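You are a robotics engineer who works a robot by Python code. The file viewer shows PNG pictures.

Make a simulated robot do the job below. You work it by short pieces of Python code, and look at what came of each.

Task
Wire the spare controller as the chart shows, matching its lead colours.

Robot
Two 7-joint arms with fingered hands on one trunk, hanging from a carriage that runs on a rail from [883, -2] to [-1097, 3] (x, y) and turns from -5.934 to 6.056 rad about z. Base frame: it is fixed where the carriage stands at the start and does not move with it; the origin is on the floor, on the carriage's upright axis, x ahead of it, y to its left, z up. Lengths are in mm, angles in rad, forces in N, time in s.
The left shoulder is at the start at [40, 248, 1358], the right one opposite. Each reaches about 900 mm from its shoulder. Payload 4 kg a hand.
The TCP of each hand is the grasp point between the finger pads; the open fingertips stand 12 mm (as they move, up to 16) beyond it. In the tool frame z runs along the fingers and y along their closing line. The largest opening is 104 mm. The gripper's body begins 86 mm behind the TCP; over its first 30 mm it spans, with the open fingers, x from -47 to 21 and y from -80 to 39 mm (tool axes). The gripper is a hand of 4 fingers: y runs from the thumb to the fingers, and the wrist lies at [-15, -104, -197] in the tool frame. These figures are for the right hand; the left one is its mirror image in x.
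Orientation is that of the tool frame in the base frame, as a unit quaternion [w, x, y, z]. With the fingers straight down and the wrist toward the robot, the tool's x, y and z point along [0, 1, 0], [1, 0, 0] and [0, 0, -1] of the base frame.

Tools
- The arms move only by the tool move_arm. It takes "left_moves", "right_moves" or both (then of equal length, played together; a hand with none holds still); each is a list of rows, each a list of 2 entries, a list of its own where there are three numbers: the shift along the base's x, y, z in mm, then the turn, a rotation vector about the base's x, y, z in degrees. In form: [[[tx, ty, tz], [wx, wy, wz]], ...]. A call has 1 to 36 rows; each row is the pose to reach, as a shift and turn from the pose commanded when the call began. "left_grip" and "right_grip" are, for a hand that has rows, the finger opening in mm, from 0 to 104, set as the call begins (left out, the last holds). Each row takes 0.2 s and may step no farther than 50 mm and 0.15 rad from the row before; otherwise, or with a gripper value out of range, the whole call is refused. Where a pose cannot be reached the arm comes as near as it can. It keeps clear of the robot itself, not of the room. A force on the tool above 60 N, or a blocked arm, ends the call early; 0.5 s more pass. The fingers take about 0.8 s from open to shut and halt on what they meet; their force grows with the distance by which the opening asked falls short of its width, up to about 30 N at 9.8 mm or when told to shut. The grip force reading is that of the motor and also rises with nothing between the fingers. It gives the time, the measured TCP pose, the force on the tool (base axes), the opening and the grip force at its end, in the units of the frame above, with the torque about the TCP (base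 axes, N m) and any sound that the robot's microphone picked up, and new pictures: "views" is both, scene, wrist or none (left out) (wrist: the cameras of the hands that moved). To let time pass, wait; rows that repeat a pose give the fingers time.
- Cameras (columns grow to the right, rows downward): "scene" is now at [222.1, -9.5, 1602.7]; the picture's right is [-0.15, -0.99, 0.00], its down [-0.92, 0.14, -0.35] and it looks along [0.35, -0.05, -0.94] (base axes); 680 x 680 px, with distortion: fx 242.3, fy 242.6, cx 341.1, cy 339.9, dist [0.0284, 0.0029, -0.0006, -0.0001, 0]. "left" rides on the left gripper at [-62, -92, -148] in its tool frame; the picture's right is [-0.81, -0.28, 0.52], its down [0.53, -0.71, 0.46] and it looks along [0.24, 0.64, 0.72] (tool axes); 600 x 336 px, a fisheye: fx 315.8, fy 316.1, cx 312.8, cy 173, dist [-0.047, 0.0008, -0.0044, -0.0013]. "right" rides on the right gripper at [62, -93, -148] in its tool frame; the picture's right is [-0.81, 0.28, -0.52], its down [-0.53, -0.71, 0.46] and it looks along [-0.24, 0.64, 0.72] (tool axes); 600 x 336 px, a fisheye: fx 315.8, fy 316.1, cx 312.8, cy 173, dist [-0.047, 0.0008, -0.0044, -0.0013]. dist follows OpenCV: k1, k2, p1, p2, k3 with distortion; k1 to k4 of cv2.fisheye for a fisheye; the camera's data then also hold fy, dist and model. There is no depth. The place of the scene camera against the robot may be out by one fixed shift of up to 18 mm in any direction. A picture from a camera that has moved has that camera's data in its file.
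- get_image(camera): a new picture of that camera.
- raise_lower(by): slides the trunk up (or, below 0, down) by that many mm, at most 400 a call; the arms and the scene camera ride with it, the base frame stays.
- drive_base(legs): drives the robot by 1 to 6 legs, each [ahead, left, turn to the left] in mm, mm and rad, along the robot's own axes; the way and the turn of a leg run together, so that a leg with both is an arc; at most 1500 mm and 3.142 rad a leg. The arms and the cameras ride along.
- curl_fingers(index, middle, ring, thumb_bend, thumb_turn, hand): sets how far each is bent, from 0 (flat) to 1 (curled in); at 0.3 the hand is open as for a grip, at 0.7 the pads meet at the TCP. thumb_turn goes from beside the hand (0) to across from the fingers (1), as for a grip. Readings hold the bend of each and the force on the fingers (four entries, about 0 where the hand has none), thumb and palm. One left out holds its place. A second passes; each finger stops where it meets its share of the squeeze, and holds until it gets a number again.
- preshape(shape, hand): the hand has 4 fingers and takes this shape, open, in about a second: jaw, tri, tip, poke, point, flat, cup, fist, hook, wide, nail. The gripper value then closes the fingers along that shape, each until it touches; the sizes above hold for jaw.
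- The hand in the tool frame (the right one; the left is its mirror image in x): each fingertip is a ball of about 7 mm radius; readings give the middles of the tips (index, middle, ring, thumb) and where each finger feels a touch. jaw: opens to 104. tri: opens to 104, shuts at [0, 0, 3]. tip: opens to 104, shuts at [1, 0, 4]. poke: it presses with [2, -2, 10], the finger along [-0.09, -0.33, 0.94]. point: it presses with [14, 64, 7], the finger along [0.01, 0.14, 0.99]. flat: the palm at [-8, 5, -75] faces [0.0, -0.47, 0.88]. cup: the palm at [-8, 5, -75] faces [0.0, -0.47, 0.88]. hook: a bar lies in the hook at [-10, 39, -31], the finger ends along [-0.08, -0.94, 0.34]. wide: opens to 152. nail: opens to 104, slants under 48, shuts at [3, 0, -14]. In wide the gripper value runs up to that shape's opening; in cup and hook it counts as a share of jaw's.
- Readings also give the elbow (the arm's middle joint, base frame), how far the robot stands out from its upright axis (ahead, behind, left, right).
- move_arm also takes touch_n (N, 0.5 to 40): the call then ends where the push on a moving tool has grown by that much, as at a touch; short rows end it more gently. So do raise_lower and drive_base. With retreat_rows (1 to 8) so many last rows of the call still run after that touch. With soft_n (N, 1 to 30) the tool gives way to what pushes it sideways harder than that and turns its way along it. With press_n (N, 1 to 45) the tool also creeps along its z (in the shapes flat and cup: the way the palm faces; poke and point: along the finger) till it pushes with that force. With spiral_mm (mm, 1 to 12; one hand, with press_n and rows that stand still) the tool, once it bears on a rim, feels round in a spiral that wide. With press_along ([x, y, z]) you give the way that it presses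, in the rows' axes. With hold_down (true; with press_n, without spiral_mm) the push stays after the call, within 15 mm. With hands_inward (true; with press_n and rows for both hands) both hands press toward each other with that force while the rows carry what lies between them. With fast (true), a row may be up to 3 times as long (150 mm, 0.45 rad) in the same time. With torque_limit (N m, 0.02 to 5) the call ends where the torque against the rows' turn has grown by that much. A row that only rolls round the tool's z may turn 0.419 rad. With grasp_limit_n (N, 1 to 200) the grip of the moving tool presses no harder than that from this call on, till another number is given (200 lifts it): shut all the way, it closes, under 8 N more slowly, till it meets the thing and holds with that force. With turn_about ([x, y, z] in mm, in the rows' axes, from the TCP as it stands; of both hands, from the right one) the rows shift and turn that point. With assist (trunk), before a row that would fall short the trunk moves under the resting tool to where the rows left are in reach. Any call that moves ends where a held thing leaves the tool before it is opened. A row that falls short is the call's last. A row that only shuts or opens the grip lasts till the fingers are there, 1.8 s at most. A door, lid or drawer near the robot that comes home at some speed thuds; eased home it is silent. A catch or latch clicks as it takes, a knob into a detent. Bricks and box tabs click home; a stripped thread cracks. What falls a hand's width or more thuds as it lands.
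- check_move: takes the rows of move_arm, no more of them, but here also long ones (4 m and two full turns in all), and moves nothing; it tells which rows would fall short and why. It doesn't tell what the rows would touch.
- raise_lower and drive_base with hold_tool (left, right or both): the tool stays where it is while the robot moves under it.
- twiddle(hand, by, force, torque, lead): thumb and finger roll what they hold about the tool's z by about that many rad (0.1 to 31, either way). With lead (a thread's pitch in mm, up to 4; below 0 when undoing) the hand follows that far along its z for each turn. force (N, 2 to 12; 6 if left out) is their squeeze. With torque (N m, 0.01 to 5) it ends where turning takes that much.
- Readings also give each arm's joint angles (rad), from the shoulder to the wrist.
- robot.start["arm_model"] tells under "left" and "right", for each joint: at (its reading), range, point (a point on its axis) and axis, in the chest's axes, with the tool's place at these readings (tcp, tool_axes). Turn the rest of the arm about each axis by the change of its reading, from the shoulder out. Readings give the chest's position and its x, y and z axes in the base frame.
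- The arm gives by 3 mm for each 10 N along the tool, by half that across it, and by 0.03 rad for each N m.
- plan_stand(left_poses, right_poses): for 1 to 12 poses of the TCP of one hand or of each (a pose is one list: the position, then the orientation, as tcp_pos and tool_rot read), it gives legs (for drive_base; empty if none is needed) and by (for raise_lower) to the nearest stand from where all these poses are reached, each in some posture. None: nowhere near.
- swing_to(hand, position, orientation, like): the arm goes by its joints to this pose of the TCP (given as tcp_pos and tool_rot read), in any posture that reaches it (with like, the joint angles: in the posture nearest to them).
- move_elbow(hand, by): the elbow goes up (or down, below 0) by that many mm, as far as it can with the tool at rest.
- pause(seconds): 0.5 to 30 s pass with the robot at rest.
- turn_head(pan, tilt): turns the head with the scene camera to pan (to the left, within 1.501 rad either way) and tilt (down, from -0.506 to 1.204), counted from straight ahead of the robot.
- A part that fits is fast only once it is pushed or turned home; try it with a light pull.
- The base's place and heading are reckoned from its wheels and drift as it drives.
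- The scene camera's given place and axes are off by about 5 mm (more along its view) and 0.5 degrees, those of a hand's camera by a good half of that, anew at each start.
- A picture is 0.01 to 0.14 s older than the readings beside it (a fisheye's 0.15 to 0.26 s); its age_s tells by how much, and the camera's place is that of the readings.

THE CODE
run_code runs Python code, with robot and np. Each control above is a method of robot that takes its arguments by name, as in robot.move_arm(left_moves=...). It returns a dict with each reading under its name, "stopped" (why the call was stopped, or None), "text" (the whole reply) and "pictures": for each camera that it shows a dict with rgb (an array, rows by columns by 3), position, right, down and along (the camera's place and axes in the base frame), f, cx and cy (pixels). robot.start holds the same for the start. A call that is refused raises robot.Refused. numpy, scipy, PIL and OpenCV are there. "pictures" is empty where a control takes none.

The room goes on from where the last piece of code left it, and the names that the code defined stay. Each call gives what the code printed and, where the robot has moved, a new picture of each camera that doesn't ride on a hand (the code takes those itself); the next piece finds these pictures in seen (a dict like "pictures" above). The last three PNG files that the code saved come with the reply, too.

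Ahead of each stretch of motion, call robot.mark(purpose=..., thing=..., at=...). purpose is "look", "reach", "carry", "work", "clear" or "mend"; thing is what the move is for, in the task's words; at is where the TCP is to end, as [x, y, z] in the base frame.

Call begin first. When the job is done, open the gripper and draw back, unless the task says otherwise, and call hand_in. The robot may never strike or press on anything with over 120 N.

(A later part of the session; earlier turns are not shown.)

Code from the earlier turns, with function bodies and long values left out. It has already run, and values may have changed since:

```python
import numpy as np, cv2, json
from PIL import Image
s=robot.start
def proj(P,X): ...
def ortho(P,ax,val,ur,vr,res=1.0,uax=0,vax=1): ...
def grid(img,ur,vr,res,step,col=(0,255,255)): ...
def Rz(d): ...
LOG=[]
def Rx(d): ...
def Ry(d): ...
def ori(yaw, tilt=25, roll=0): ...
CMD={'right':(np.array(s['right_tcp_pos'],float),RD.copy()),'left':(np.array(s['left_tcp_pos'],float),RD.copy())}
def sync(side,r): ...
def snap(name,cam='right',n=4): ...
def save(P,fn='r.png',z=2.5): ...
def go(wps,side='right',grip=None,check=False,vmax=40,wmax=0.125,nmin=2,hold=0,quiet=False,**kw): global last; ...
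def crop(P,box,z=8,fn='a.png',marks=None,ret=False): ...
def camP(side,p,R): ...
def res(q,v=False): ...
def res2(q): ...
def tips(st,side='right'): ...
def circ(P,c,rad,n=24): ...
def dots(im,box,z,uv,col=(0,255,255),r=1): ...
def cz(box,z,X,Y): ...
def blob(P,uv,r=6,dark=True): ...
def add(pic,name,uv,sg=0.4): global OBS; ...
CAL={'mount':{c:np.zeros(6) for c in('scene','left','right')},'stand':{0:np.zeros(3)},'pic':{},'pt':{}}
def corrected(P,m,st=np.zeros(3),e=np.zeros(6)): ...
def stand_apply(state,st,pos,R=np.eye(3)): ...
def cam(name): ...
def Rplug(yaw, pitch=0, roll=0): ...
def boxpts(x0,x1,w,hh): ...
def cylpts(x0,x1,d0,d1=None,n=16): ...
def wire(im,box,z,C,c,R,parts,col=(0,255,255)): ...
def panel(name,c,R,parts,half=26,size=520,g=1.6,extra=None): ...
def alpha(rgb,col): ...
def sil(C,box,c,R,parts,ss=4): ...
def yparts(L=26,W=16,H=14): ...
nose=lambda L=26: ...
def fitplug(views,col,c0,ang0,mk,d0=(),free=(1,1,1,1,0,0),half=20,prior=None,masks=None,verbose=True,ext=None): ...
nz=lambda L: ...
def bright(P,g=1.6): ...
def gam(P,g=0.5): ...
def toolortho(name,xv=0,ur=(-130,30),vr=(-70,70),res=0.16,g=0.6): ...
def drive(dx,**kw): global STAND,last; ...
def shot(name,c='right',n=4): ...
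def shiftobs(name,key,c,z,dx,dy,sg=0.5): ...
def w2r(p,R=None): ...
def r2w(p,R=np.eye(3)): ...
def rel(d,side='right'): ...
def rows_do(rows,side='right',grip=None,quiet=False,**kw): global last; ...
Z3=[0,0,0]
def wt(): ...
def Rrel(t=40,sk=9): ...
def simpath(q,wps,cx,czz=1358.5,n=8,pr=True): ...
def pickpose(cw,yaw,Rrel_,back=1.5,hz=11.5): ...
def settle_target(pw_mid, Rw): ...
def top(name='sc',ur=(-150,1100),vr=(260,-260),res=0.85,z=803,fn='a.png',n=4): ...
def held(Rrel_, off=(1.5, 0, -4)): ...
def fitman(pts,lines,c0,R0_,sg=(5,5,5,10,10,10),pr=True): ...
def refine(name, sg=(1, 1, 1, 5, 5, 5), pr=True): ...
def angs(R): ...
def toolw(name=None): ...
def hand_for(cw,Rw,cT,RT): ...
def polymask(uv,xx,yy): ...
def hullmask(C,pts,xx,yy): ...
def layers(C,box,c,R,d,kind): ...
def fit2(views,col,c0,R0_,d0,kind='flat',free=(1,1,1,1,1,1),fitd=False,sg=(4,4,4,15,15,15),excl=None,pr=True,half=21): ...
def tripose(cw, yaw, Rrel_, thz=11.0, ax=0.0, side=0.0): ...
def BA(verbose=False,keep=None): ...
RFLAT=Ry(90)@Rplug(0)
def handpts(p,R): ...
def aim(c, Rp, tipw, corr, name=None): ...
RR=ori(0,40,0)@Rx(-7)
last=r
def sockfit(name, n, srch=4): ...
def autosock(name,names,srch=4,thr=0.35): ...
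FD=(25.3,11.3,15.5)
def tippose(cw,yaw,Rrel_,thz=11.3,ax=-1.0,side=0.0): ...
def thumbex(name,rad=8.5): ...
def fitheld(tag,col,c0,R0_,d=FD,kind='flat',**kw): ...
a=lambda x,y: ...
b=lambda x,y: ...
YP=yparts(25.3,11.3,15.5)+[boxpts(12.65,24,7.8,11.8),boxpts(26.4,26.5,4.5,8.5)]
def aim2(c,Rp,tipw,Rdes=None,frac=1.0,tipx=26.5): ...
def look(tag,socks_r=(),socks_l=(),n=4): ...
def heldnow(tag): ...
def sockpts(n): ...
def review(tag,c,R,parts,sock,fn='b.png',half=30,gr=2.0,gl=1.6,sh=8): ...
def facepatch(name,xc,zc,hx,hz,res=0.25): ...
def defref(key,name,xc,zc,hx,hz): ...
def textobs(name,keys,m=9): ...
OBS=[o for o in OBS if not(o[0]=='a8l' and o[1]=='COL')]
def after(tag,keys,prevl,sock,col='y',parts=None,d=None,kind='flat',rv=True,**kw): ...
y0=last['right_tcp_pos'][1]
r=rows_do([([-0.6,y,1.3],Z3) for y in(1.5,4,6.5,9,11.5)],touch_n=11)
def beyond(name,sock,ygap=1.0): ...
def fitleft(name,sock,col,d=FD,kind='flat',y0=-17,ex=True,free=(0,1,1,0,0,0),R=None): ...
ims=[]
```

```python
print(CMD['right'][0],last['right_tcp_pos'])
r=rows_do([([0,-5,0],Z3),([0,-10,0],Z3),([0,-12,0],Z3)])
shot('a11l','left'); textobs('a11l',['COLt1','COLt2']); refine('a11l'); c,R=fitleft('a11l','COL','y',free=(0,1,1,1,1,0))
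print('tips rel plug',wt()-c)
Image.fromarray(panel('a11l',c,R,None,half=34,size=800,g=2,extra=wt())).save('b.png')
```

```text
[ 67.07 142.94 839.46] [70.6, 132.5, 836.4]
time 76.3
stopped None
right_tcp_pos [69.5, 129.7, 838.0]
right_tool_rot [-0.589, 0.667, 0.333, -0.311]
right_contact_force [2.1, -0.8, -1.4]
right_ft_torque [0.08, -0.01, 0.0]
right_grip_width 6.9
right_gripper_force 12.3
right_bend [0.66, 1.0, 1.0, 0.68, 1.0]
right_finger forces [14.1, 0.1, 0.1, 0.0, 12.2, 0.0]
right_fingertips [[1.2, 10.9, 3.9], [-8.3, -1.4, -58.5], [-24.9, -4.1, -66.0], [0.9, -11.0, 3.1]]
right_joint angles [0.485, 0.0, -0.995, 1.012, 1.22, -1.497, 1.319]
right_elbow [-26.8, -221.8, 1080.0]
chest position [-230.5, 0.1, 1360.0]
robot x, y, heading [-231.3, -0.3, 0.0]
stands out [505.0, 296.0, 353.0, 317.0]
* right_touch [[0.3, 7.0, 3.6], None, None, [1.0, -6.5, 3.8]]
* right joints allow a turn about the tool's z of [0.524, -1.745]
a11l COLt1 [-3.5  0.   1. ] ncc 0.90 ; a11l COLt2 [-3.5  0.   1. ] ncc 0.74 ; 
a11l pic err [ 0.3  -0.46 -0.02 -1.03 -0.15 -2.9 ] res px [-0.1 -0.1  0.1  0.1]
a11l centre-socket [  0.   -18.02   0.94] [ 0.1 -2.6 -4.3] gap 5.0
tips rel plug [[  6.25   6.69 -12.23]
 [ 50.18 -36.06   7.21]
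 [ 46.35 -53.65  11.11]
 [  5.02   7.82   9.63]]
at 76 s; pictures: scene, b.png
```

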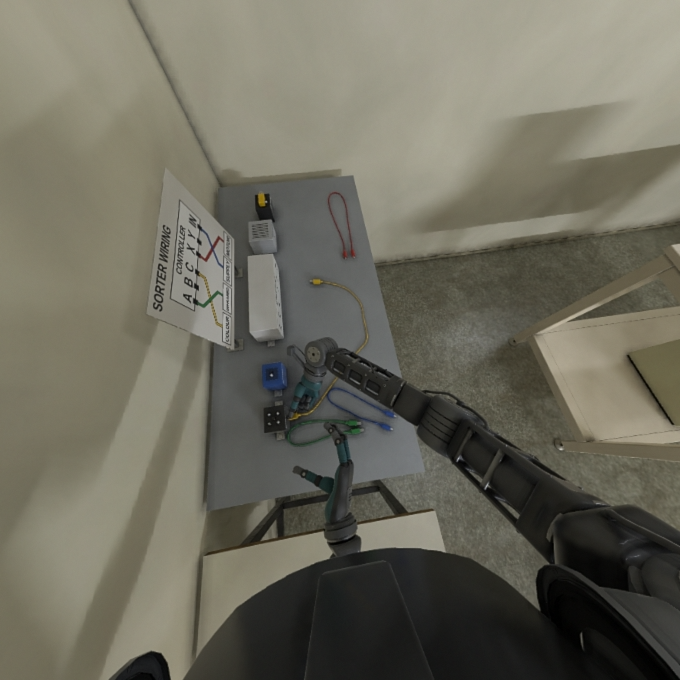

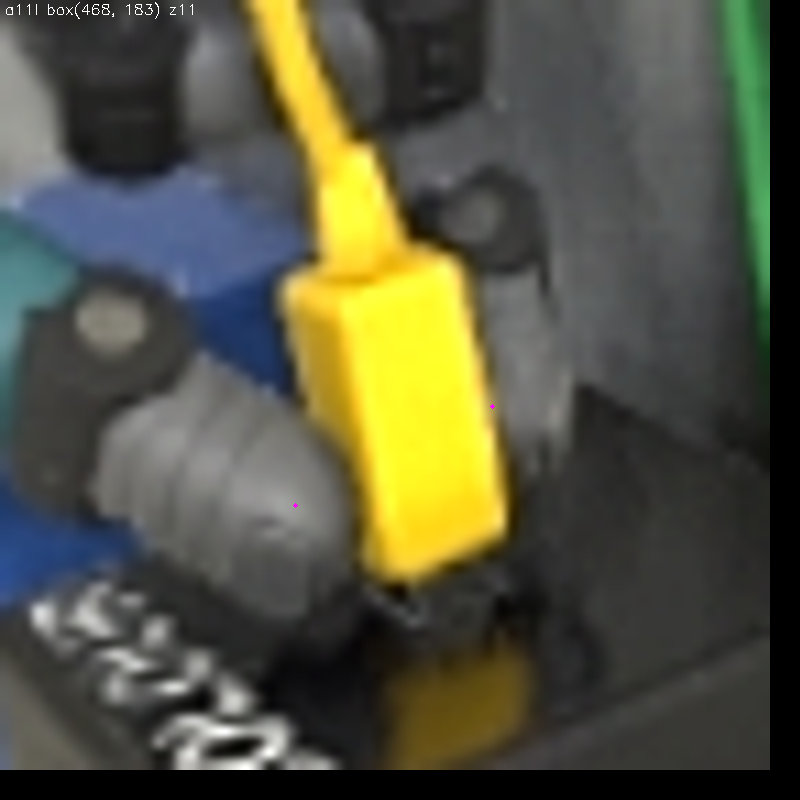

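```python
r=rows_do([([0.8,0,-0.5],Z3),([0.8,0,-0.5],Z3),([-0.5,-5,0],Z3),([-2,-10.5,0],Z3),([-2.5,-13.5,0],Z3)],grip=16)
look('a12'); textobs('a12l',['COLt1','COLt2']); refine('a12l'); textobs('a12r',['COLt1','COLt2']); refine('a12r'); c,R=fitleft('a12l','COL','y',free=(0,1,1,1,1,0))
print('tips rel plug',wt()-c)
Image.fromarray(np.hstack([panel(n,c,R,None,half=34,size=720,g=2,extra=wt()) for n in('a12r','a12l')])).save('b.png')
```

```text
time 78.5
stopped None
right_tcp_pos [65.2, 116.6, 837.5]
right_tool_rot [-0.589, 0.668, 0.333, -0.311]
right_contact_force [0.0, -0.7, -0.1]
right_ft_torque [0.01, 0.0, 0.0]
right_grip_width 14.9
right_gripper_force 0.1
right_bend [0.62, 0.93, 0.95, 0.64, 1.0]
right_finger forces [0.0, 0.0, 0.1, 0.0, 0.0, 0.1]
right_fingertips [[0.4, 16.2, 4.4], [-8.9, -3.5, -47.4], [-25.3, -7.3, -56.5], [0.6, -15.5, 2.7]]
right_joint angles [0.48, 0.051, -1.014, 1.068, 1.25, -1.496, 1.332]
right_elbow [-26.0, -239.8, 1079.1]
chest position [-230.5, 0.2, 1359.5]
robot x, y, heading [-231.3, -0.3, 0.0]
stands out [503.0, 296.0, 353.0, 321.0]
* right joints allow a turn about the tool's z of [0.698, -1.92]
a12l COLt1 [-2.    0.    0.75] ncc 0.90 ; a12l COLt2 [-2.    0.    0.75] ncc 0.82 ; 
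a12l pic err [ 0.16 -0.27 -0.07 -0.78  0.24 -1.63] res px [-0.  -0.1  0.   0. ]
a12r COLt1 [4.5 0.  2.5] ncc 0.80 ; a12r COLt2 [3.75 0.   2.25] ncc 0.86 ; 
a12r pic err [-0.64 -0.74 -0.13 -1.64 -1.55  2.84] res px [ 0.  -0.1  0.   0.1]
a12l centre-socket [  0.   -17.87   1.12] [ 0.1 -2.7 -2.8] gap 4.9
tips rel plug [[  1.52  -7.39 -18.22]
 [ 36.38 -43.23   7.44]
 [ 33.86 -61.47  12.62]
 [  0.52  -5.52  13.46]]
at 78 s; pictures: scene, b.png
```

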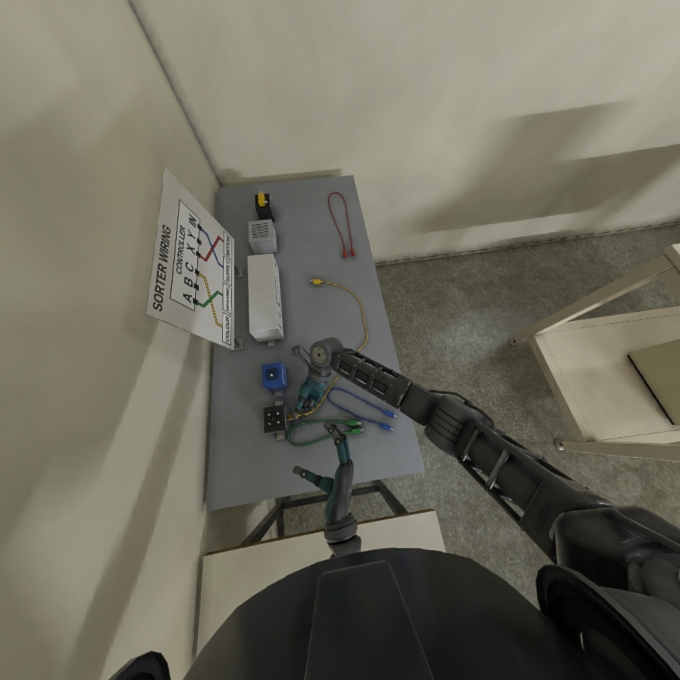

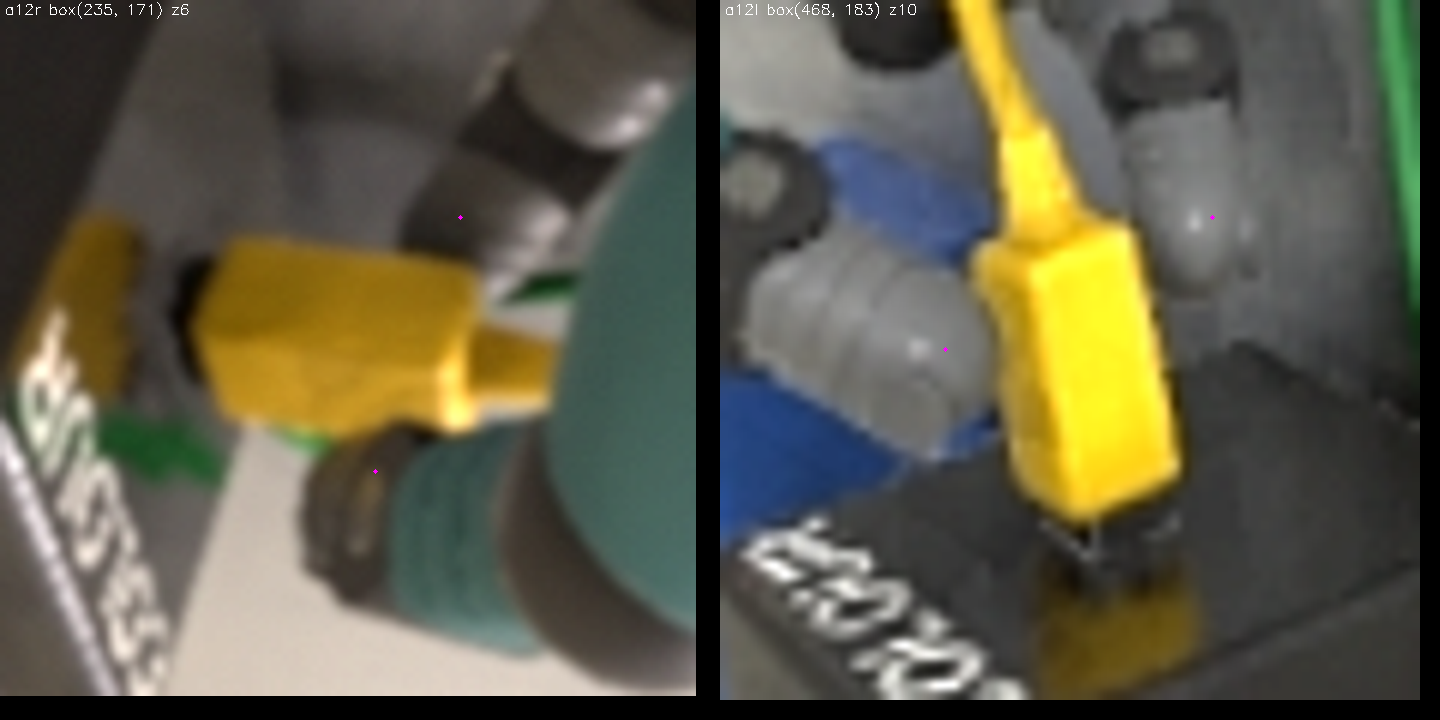

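```python
y0=last['right_tcp_pos'][1]
r=rows_do([(Z3,Z3)]*3+[([0,y,0.3],Z3) for y in(4,8,12,15,18,21)],grip=0,touch_n=27)
print('went',last['right_tcp_pos'][1]-y0,[k for k in r if k not in s])
look('a13'); textobs('a13l',['COLt1','COLt2']); refine('a13l'); c,R=fitleft('a13l','COL','y',free=(0,1,1,1,1,0),y0=-15)
print('tips rel plug',wt()-c)
Image.fromarray(np.hstack([panel(n,c,R,None,half=34,size=720,g=2,extra=wt()) for n in('a13r','a13l')])).save('b.png')
```

```text
time 81.0
stopped None
right_tcp_pos [66.7, 121.6, 836.5]
right_tool_rot [-0.584, 0.672, 0.329, -0.317]
right_contact_force [-0.8, -22.9, 6.4]
right_ft_torque [-0.17, 0.12, 0.1]
right_grip_width 3.6
right_gripper_force 29.3
right_bend [0.64, 1.0, 1.0, 0.68, 1.0]
right_finger forces [26.0, 0.0, 0.0, 0.0, 33.8, 0.1]
right_fingertips [[1.6, 11.5, 5.9], [-9.7, -3.0, -58.0], [-25.5, -4.8, -65.2], [-5.2, -8.1, 0.9]]
right_joint angles [0.496, 0.009, -1.018, 1.014, 1.237, -1.499, 1.333]
right_elbow [-20.6, -225.1, 1080.8]
chest position [-230.1, -2.5, 1358.9]
robot x, y, heading [-231.3, -0.3, 0.0]
stands out [505.0, 296.0, 349.0, 320.0]
* right_touch [[-0.1, 7.9, 4.2], None, None, [-4.9, -3.5, 2.5]]
* right joints allow a turn about the tool's z of [0.524, -1.745]
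went 5.0 ['right_touch', "right joints allow a turn about the tool's z of"]
a13l COLt1 [-1.75  0.    0.25] ncc 0.90 ; a13l COLt2 [-2.    0.    0.25] ncc 0.82 ; 
a13l pic err [ 0.12 -0.21  0.06 -0.26 -0.69 -1.76] res px [-0. -0. -0.  0.]
a13l centre-socket [  0.   -18.    -0.94] [-0.   2.1 -0.7] gap 5.0
tips rel plug [[  2.04  -0.25 -12.73]
 [ 46.17 -44.65   9.67]
 [ 42.67 -61.44  12.97]
 [  0.72  -6.63   7.59]]
at 81 s; pictures: scene, b.png
```

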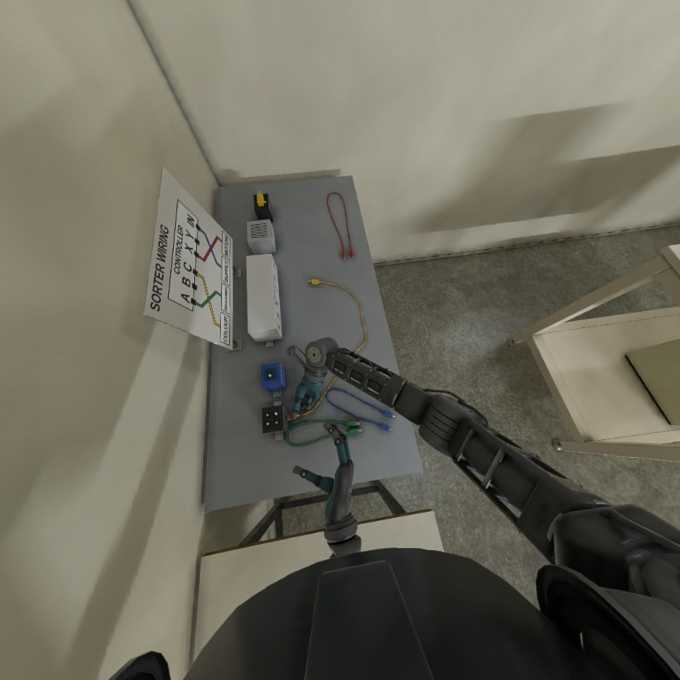

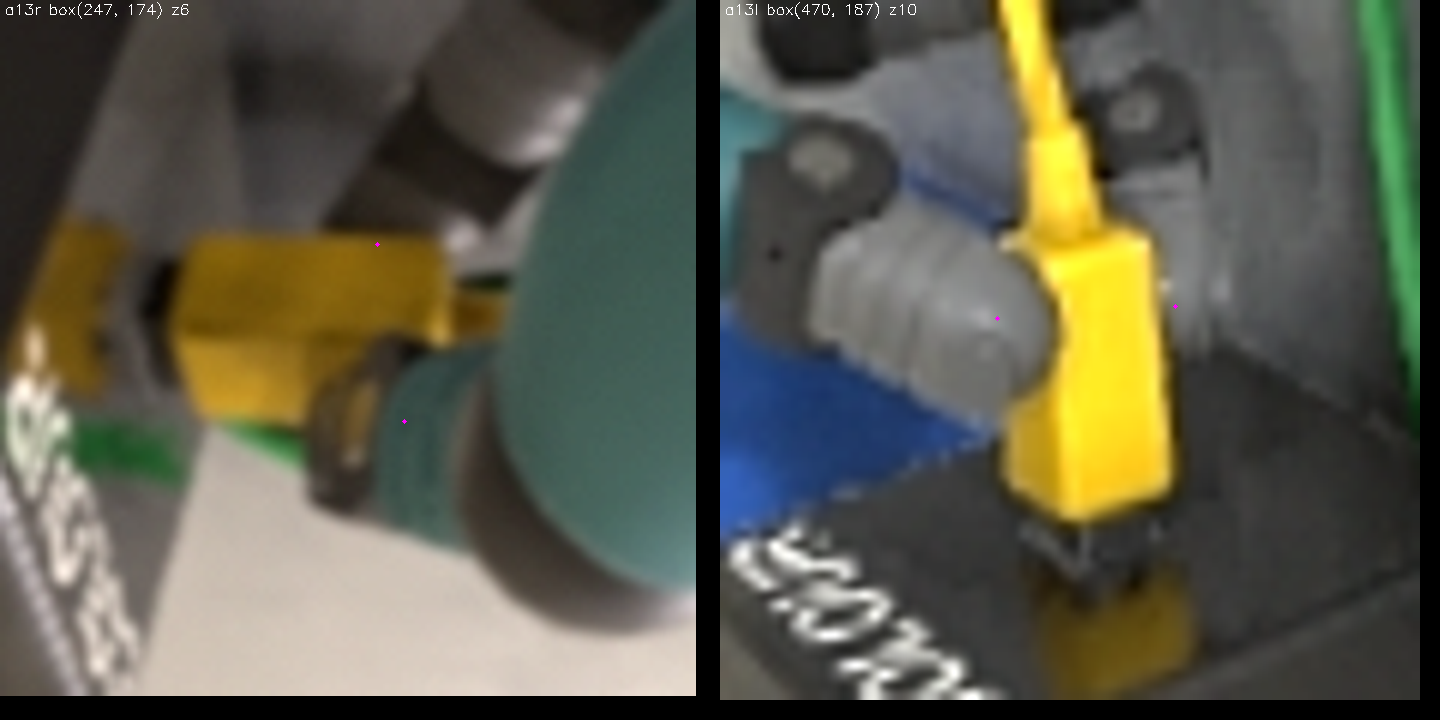

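```python
print(CMD['right'][0],last['right_tcp_pos'])
r=rows_do([([0,-9,0],Z3),([0,-17,0],Z3),([0,-20,0],Z3),([0,-20,0],Z3)],grip=3.2)
def gapnow(tag,keys,sock,col,**kw):
    look(tag); textobs(tag+'l',keys); refine(tag+'l',pr=False); return fitleft(tag+'l',sock,col,free=(0,1,1,1,1,0),**kw)
c,R=gapnow('a14',['COLt1','COLt2'],'COL','y')
r=rows_do([([0,-3,0],Z3),([0,-6,0],Z3),([0,-6,0],Z3),([0,-6,0],Z3)],touch_n=5)
c,R=gapnow('a15',['COLt1','COLt2'],'COL','y')
Image.fromarray(np.hstack([panel(n,c,R,None,half=30,size=720,g=2.4) for n in('a14l','a15l')])).save('b.png')
```

```text
[ 64.57 138.44 839.76] [66.7, 121.6, 836.5]
time 82.2
stopped None
right_tcp_pos [63.5, 119.7, 837.9]
right_tool_rot [-0.589, 0.667, 0.333, -0.312]
right_contact_force [0.6, -0.5, -1.4]
right_ft_torque [0.01, 0.02, -0.03]
right_grip_width 2.5
right_gripper_force 0.1
right_bend [0.64, 0.93, 0.95, 0.69, 1.0]
right_finger forces [4.5, 0.0, 0.0, 0.1, 2.7, 0.0]
right_fingertips [[0.2, 12.1, 4.9], [-8.6, -4.2, -48.1], [-25.1, -6.9, -55.9], [-0.3, -11.8, 3.7]]
right_joint angles [0.476, 0.045, -1.009, 1.068, 1.243, -1.497, 1.332]
right_elbow [-25.7, -239.3, 1077.4]
chest position [-229.5, -0.5, 1359.4]
robot x, y, heading [-231.3, -0.3, 0.0]
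stands out [502.0, 296.0, 353.0, 319.0]
* right_touch [[1.2, 7.1, 5.6], None, None, [0.2, -6.4, 4.9]]
* right joints allow a turn about the tool's z of [0.698, -1.92]
a14l COLt1 [ 0.5  0.  -0. ] ncc 0.89 ; a14l COLt2 [0.25 0.   0.25] ncc 0.80 ; 
a14l centre-socket [  0.   -16.16   0.77] [ 0.  -1.7 -2.5] gap 3.2
time 83.4
stopped stopped in row 4 (right hand): the force on the tool changed by as much as was asked; the commanded pose now lies on the row's line, as far along as the tool got
right_tcp_pos [64.3, 117.7, 839.2]
right_tool_rot [-0.59, 0.667, 0.332, -0.311]
right_contact_force [-1.8, 3.5, -2.6]
right_ft_torque [0.01, 0.01, 0.04]
right_grip_width 3.9
right_gripper_force 0.0
right_bend [0.65, 0.93, 0.95, 0.68, 1.0]
right_finger forces [8.1, 0.0, 0.1, 0.0, 6.0, 0.1]
right_fingertips [[0.8, 11.0, 5.4], [-9.3, -3.8, -47.3], [-25.1, -6.9, -55.9], [0.1, -11.9, 3.2]]
right_joint angles [0.473, 0.052, -1.007, 1.075, 1.243, -1.499, 1.332]
right_elbow [-28.2, -239.5, 1076.0]
chest position [-229.6, -0.1, 1359.4]
robot x, y, heading [-231.3, -0.3, 0.0]
stands out [501.0, 296.0, 354.0, 321.0]
* left_mean force [0.1, 0.24, -0.31]
* right_mean force [0.58, 6.63, -3.75]
* right_touch [[1.7, 7.2, 3.5], None, None, [0.7, -5.8, 4.1]]
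* right joints allow a turn about the tool's z of [0.698, -1.92]
* stopped in row 4 (right hand) the force on the tool changed by as much as was asked; the commanded pose now lies on the row's line, as far along as the tool got
a15l COLt1 [-2.  0.  1.] ncc 0.89 ; a15l COLt2 [-2.  0.  1.] ncc 0.74 ; 
a15l centre-socket [  0.   -17.08   1.38] [ 0.  -2.2 -1.6] gap 4.1
at 83 s; pictures: scene, b.png
```

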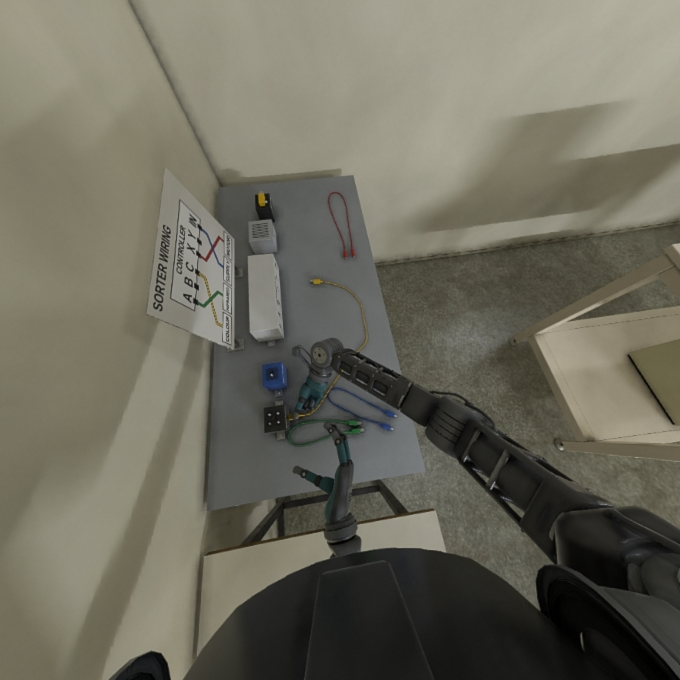

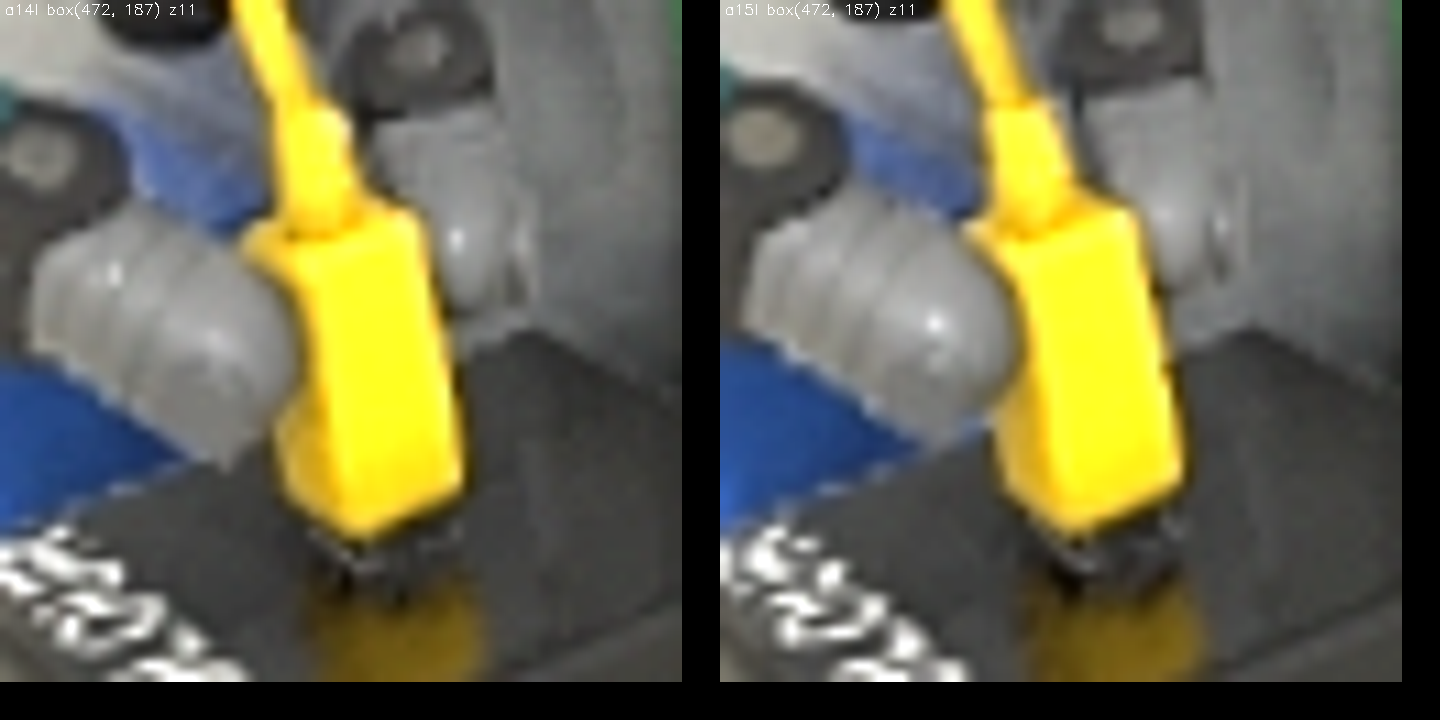

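```python
def msock(sock,depth=5):
    # moment (N mm) that the hand puts on the plug about the middle of the engaged nose
    F=-np.array(last.get('right_mean force',last['right_contact_force'])); T=-np.array(last['right_ft_torque'])*1000
    p=r2w(last['right_tcp_pos'])[0]; M=T+np.cross(p-(CAL['pt'][sock]+[0,depth,0]),F); print('F on plug',F,'M about nose',M.round()); return F,M
r=rows_do([([0,dy,dz],Z3) for dy,dz in((2,-0.8),(5.5,0.2),(9,1.5),(12,2),(15,2.7),(18,3.7),(18,3.7),(18,3.7))],grip=0.15)
msock('COL'); print([k for k in r if k not in s])
c,R=gapnow('a16',['COLt1','COLt2'],'COL','y',y0=-14)
Image.fromarray(np.hstack([panel(n,c,R,None,half=30,size=720,g=2.4,extra=wt()) for n in('a16r','a16l')])).save('b.png')
```

```text
time 85.2
stopped None
right_tcp_pos [64.1, 124.2, 838.9]
right_tool_rot [-0.584, 0.672, 0.33, -0.315]
right_contact_force [-1.6, -13.2, -2.3]
right_ft_torque [-0.12, 0.02, 0.02]
right_grip_width 3.3
right_gripper_force 29.8
right_bend [0.63, 1.0, 1.0, 0.68, 1.0]
right_finger forces [28.3, 0.1, 0.0, 0.0, 26.4, 0.1]
right_fingertips [[-0.6, 13.1, 5.7], [-7.3, -2.0, -57.6], [-25.4, -3.4, -66.5], [-2.0, -7.9, 2.4]]
right_joint angles [0.485, 0.021, -1.012, 1.045, 1.229, -1.503, 1.344]
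right_elbow [-25.3, -229.9, 1080.0]
chest position [-230.5, -1.2, 1357.7]
robot x, y, heading [-231.3, -0.3, 0.0]
stands out [503.0, 296.0, 351.0, 320.0]
* left_mean force [0.01, -0.14, 0.34]
* right_mean force [-0.66, -12.85, -2.18]
* right_touch [[-0.4, 9.2, 5.1], None, None, [-1.9, -4.0, 3.0]]
* right joints allow a turn about the tool's z of [0.524, -1.745]
* heard snap
F on plug [ 0.66 12.85  2.18] M about nose [ 56. -25.  28.]
['left_mean force', 'right_mean force', 'right_touch', "right joints allow a turn about the tool's z of", 'heard']
a16l COLt1 [-2.25  0.   -0.25] ncc 0.91 ; a16l COLt2 [-2.   0.  -0.5] ncc 0.79 ; 
a16l centre-socket [  0.   -12.7   -0.17] [-0.   0.8 -2.2] gap -0.3
at 85 s; pictures: scene, b.png
```

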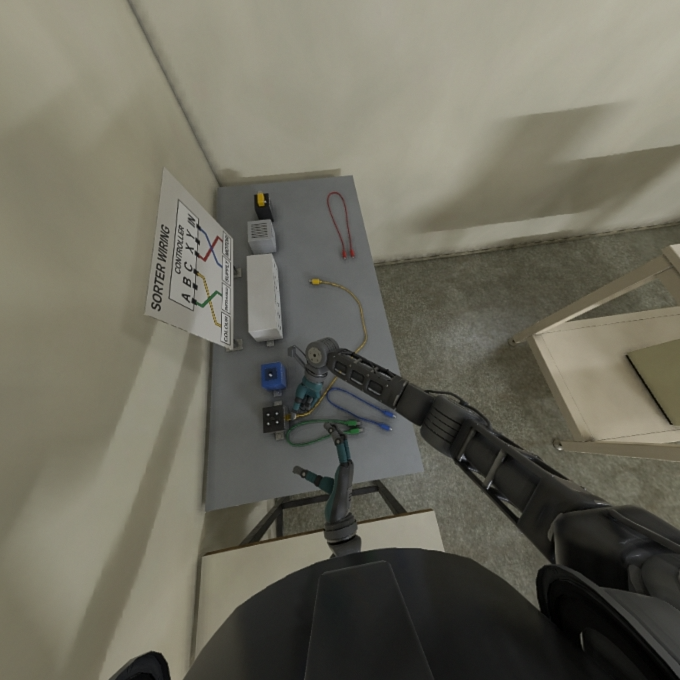

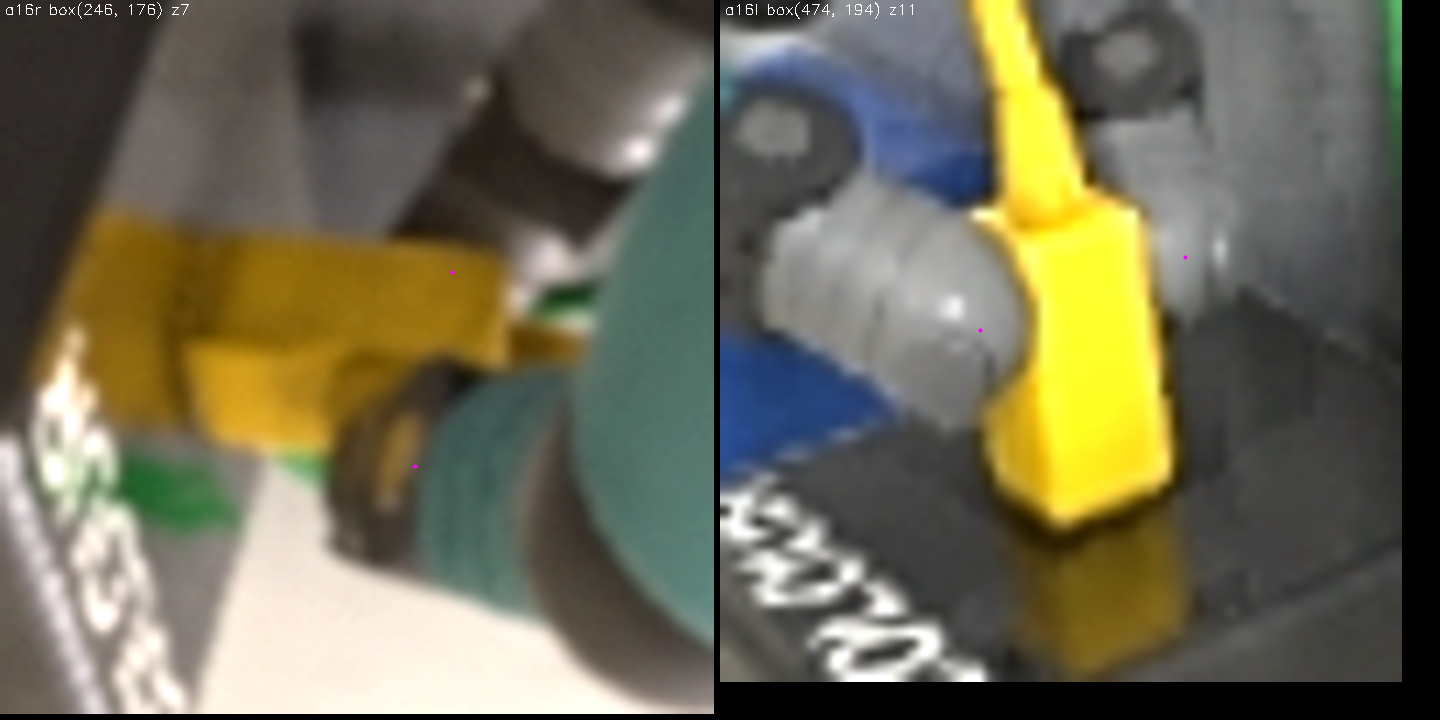

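```python
r=rows_do([([0,dy,dz],Z3) for dy,dz in((-6,-2.2),(-11,-4),(-14.5,-5),(-14.5,-5),(-14.5,-5))])
c,R=gapnow('a17',['COLt1','COLt2'],'COL','y',y0=-14)
top('s4')
```

```text
time 86.3
stopped None
right_tcp_pos [63.8, 121.9, 838.2]
right_tool_rot [-0.59, 0.667, 0.333, -0.31]
right_contact_force [-0.6, 3.7, 0.1]
right_ft_torque [-0.02, -0.06, 0.01]
right_grip_width 3.1
right_gripper_force 29.7
right_bend [0.64, 1.0, 1.0, 0.68, 1.0]
right_finger forces [26.7, 0.0, 0.0, 0.1, 26.9, 0.0]
right_fingertips [[1.2, 11.7, 5.0], [-8.0, -2.7, -58.9], [-25.4, -3.4, -66.5], [-0.1, -9.2, 2.3]]
right_joint angles [0.473, 0.04, -1.005, 1.065, 1.237, -1.497, 1.33]
right_elbow [-29.1, -234.4, 1077.5]
chest position [-230.3, 0.1, 1359.3]
robot x, y, heading [-231.3, -0.3, 0.0]
stands out [501.0, 296.0, 354.0, 319.0]
* left_mean force [0.19, -0.08, -0.36]
* right_mean force [-0.25, 3.8, 0.32]
* right_touch [[0.6, 9.2, 3.9], None, None, [0.0, -4.2, 2.9]]
* right joints allow a turn about the tool's z of [0.698, -1.745]
a17l COLt1 [-0.5  0.  -0.5] ncc 0.89 ; a17l COLt2 [-0.5  0.  -0.5] ncc 0.77 ; 
a17l centre-socket [  0.   -12.68  -0.21] [-0.   0.9 -1.6] gap -0.3
at 86 s; pictures: scene, a.png
```

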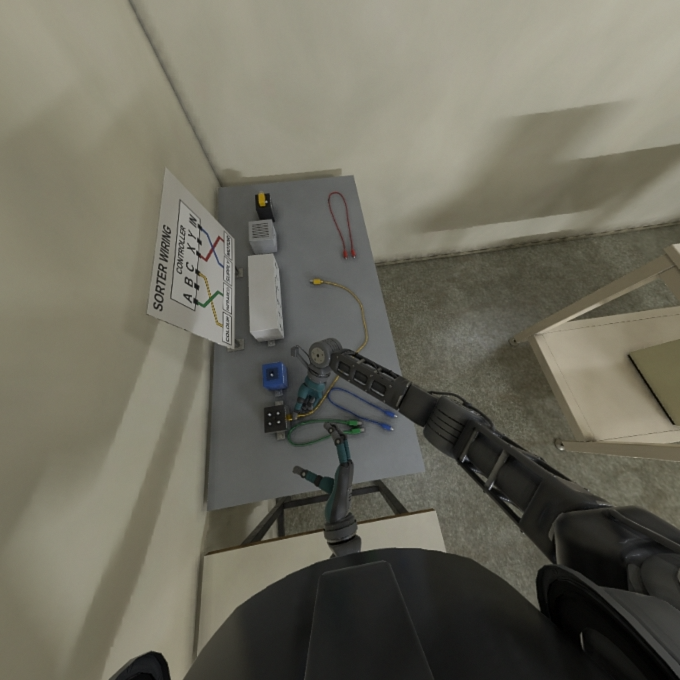

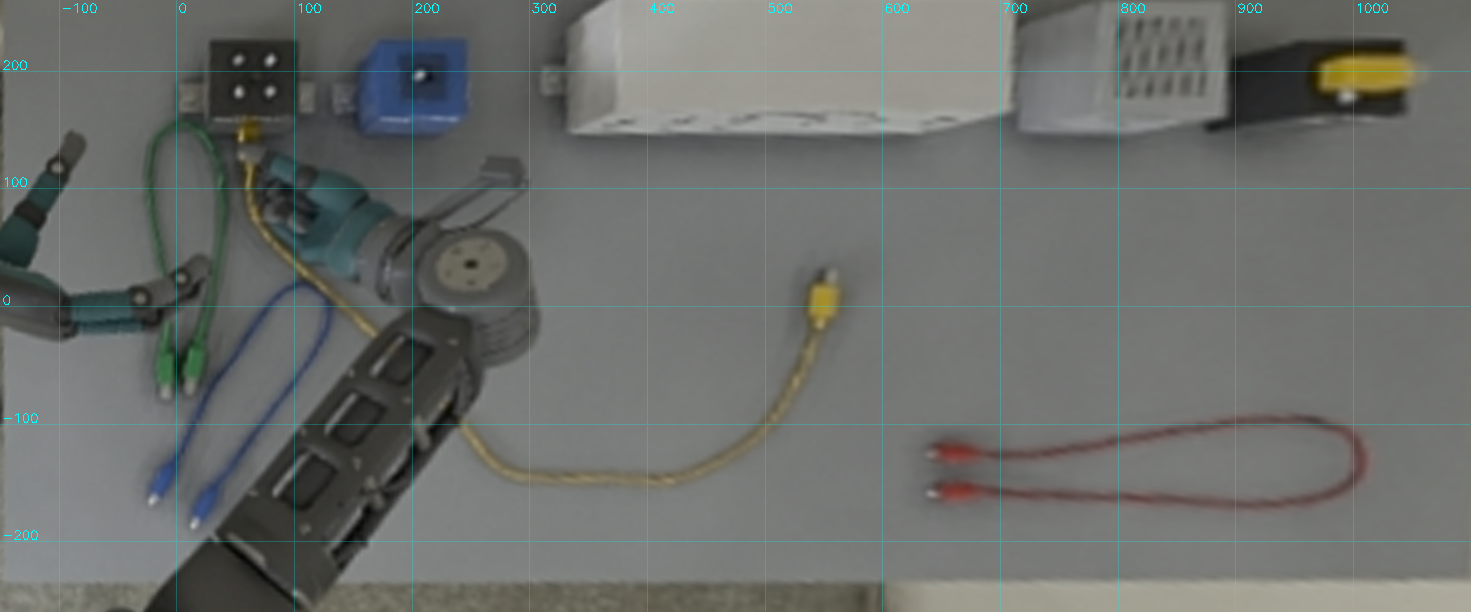

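```python
im=ortho(gam(cam('s4'),0.8),2,812,(-60,160),(40,-200),0.22); Image.fromarray(grid(im,(-60,160),(40,-200),0.22,20)).save('a.png')
im=ortho(gam(cam('a2l'),0.8),2,817,(-50,60),(0,-100),0.14); Image.fromarray(grid(im,(-50,60),(0,-100),0.14,10)).save('b.png')
qn=np.array(last['right_joint angles'])
for t in(40,32):
  RRt=ori(0,t,0)@Rx(-7)
  for cx in(-231,-290,-320):
    print('tilt',t,'c',cx); dx=cx+231
    simpath(qn,[([110+dx,110,850],Ry(90)@RR),([100+dx,40,900],Rz(70)@Ry(30)@RRt),([30,-40,880],Rz(140)@RRt),([-8,-53,815],Rz(180)@RRt)],cx)
```

```text
tilt 40 c -231
err 0.000 q [ 0.52  0.05 -0.95  1.02  1.26 -1.49  1.32] el [ 218. -240. 1086.] wr [472. -19. 978.]
err 0.000 q [ 0.56  0.32 -1.06  1.55  1.21 -1.38  0.12] el [ 221. -325. 1099.] wr [ 437.  -47. 1077.]
err 0.000 q [ 0.62  0.23 -1.22  1.29  1.55 -1.84 -1.13] el [ 237. -295. 1103.] wr [ 442.  -23. 1011.]
err 0.000 q [ 0.65  0.01 -1.58  1.09  1.32 -1.98 -1.58] el [ 236. -220. 1100.] wr [351.  76. 946.]
tilt 40 c -290
err 0.000 q [ 0.52  0.05 -0.95  1.02  1.26 -1.49  1.32] el [ 218. -240. 1086.] wr [472. -19. 978.]
err 0.000 q [ 0.56  0.32 -1.06  1.55  1.21 -1.38  0.12] el [ 221. -325. 1099.] wr [ 437.  -47. 1077.]
err 0.000 q [ 0.73  0.12 -1.2   1.02  1.55 -1.9  -1.27] el [ 265. -260. 1123.] wr [ 501.  -23. 1011.]
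err 0.000 q [ 0.74 -0.09 -1.6   0.84  1.34 -1.97 -1.75] el [ 256. -188. 1122.] wr [410.  76. 946.]
tilt 40 c -320
err 0.000 q [ 0.52  0.05 -0.95  1.02  1.26 -1.49  1.32] el [ 218. -240. 1086.] wr [472. -19. 978.]
err 0.000 q [ 0.56  0.32 -1.06  1.55  1.21 -1.38  0.12] el [ 221. -325. 1099.] wr [ 437.  -47. 1077.]
err 0.000 q [ 0.79  0.05 -1.2   0.84  1.54 -1.92 -1.37] el [ 279. -235. 1137.] wr [ 531.  -23. 1011.]
err 0.000 q [ 0.78 -0.17 -1.59  0.65  1.32 -1.97 -1.87] el [ 260. -162. 1134.] wr [440.  76. 946.]
tilt 32 c -231
err 0.000 q [ 0.52  0.05 -0.95  1.02  1.26 -1.49  1.32] el [ 218. -240. 1086.] wr [472. -19. 978.]
err 0.000 q [ 0.6   0.33 -1.13  1.61  1.13 -1.37  0.13] el [ 229. -328. 1106.] wr [ 421.  -32. 1091.]
err 0.000 q [ 0.63  0.31 -1.24  1.42  1.56 -1.74 -1.18] el [ 235. -321. 1107.] wr [ 429.  -38. 1027.]
err 0.000 q [ 0.67  0.09 -1.57  1.22  1.35 -1.9  -1.63] el [ 241. -248. 1102.] wr [351.  57. 962.]
tilt 32 c -290
err 0.000 q [ 0.52  0.05 -0.95  1.02  1.26 -1.49  1.32] el [ 218. -240. 1086.] wr [472. -19. 978.]
err 0.000 q [ 0.6   0.33 -1.13  1.61  1.13 -1.37  0.13] el [ 229. -328. 1106.] wr [ 421.  -32. 1091.]
err 0.000 q [ 0.72  0.22 -1.22  1.18  1.57 -1.8  -1.31] el [ 261. -290. 1122.] wr [ 488.  -38. 1027.]
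err 0.000 q [ 0.74  0.01 -1.54  1.01  1.35 -1.93 -1.78] el [ 259. -221. 1118.] wr [410.  57. 962.]
tilt 32 c -320
err 0.000 q [ 0.52  0.05 -0.95  1.02  1.26 -1.49  1.32] el [ 218. -240. 1086.] wr [472. -19. 978.]
err 0.000 q [ 0.6   0.33 -1.13  1.61  1.13 -1.37  0.13] el [ 229. -328. 1106.] wr [ 421.  -32. 1091.]
err 0.000 q [ 0.77  0.15 -1.21  1.03  1.57 -1.83 -1.38] el [ 274. -270. 1133.] wr [ 518.  -38. 1027.]
err 0.000 q [ 0.77 -0.05 -1.54  0.86  1.34 -1.93 -1.88] el [ 266. -202. 1128.] wr [440.  57. 962.]
at 86 s; pictures: a.png, b.png
```

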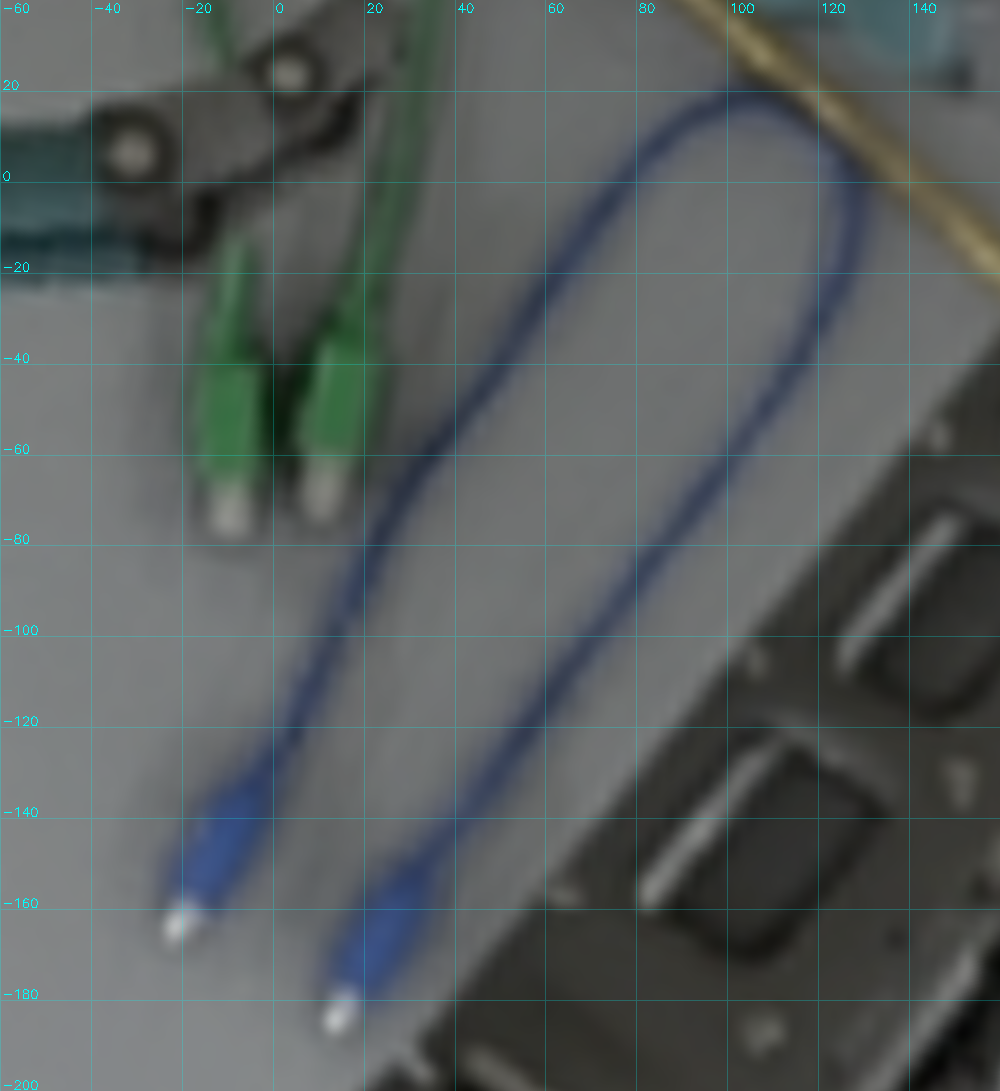

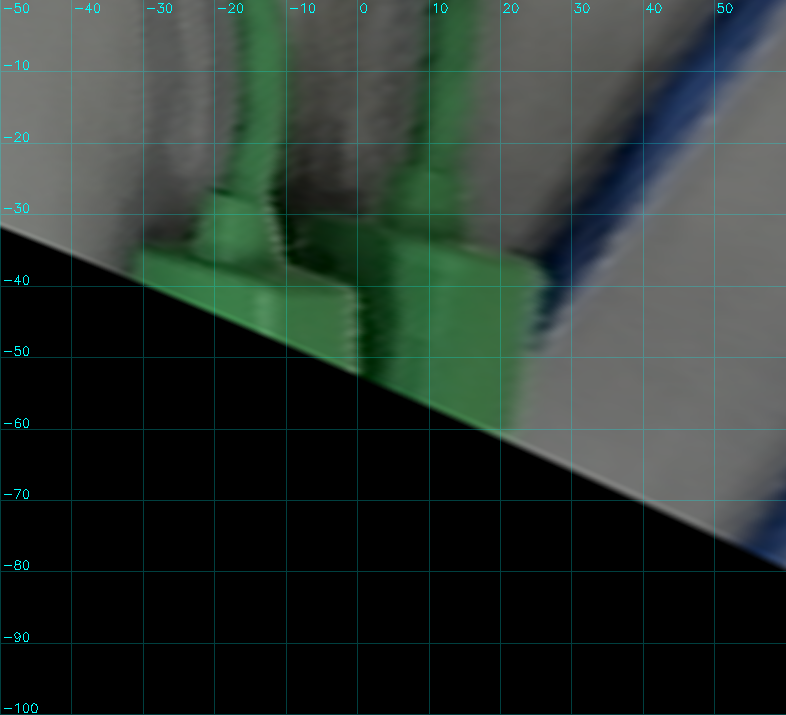

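```python
top('sc')
shot('sc','scene',4)
im=ortho(gam(cam('sc'),0.8),2,810,(-120,240),(200,-220),0.4); Image.fromarray(grid(im,(-120,240),(200,-220),0.4,50)).save('b.png')
Image.fromarray(cam('sc')['rgb'].astype(np.uint8)).resize((1020,1020)).save('c.png')
```

```text
at 86 s; pictures: a.png, b.png, c.png
```

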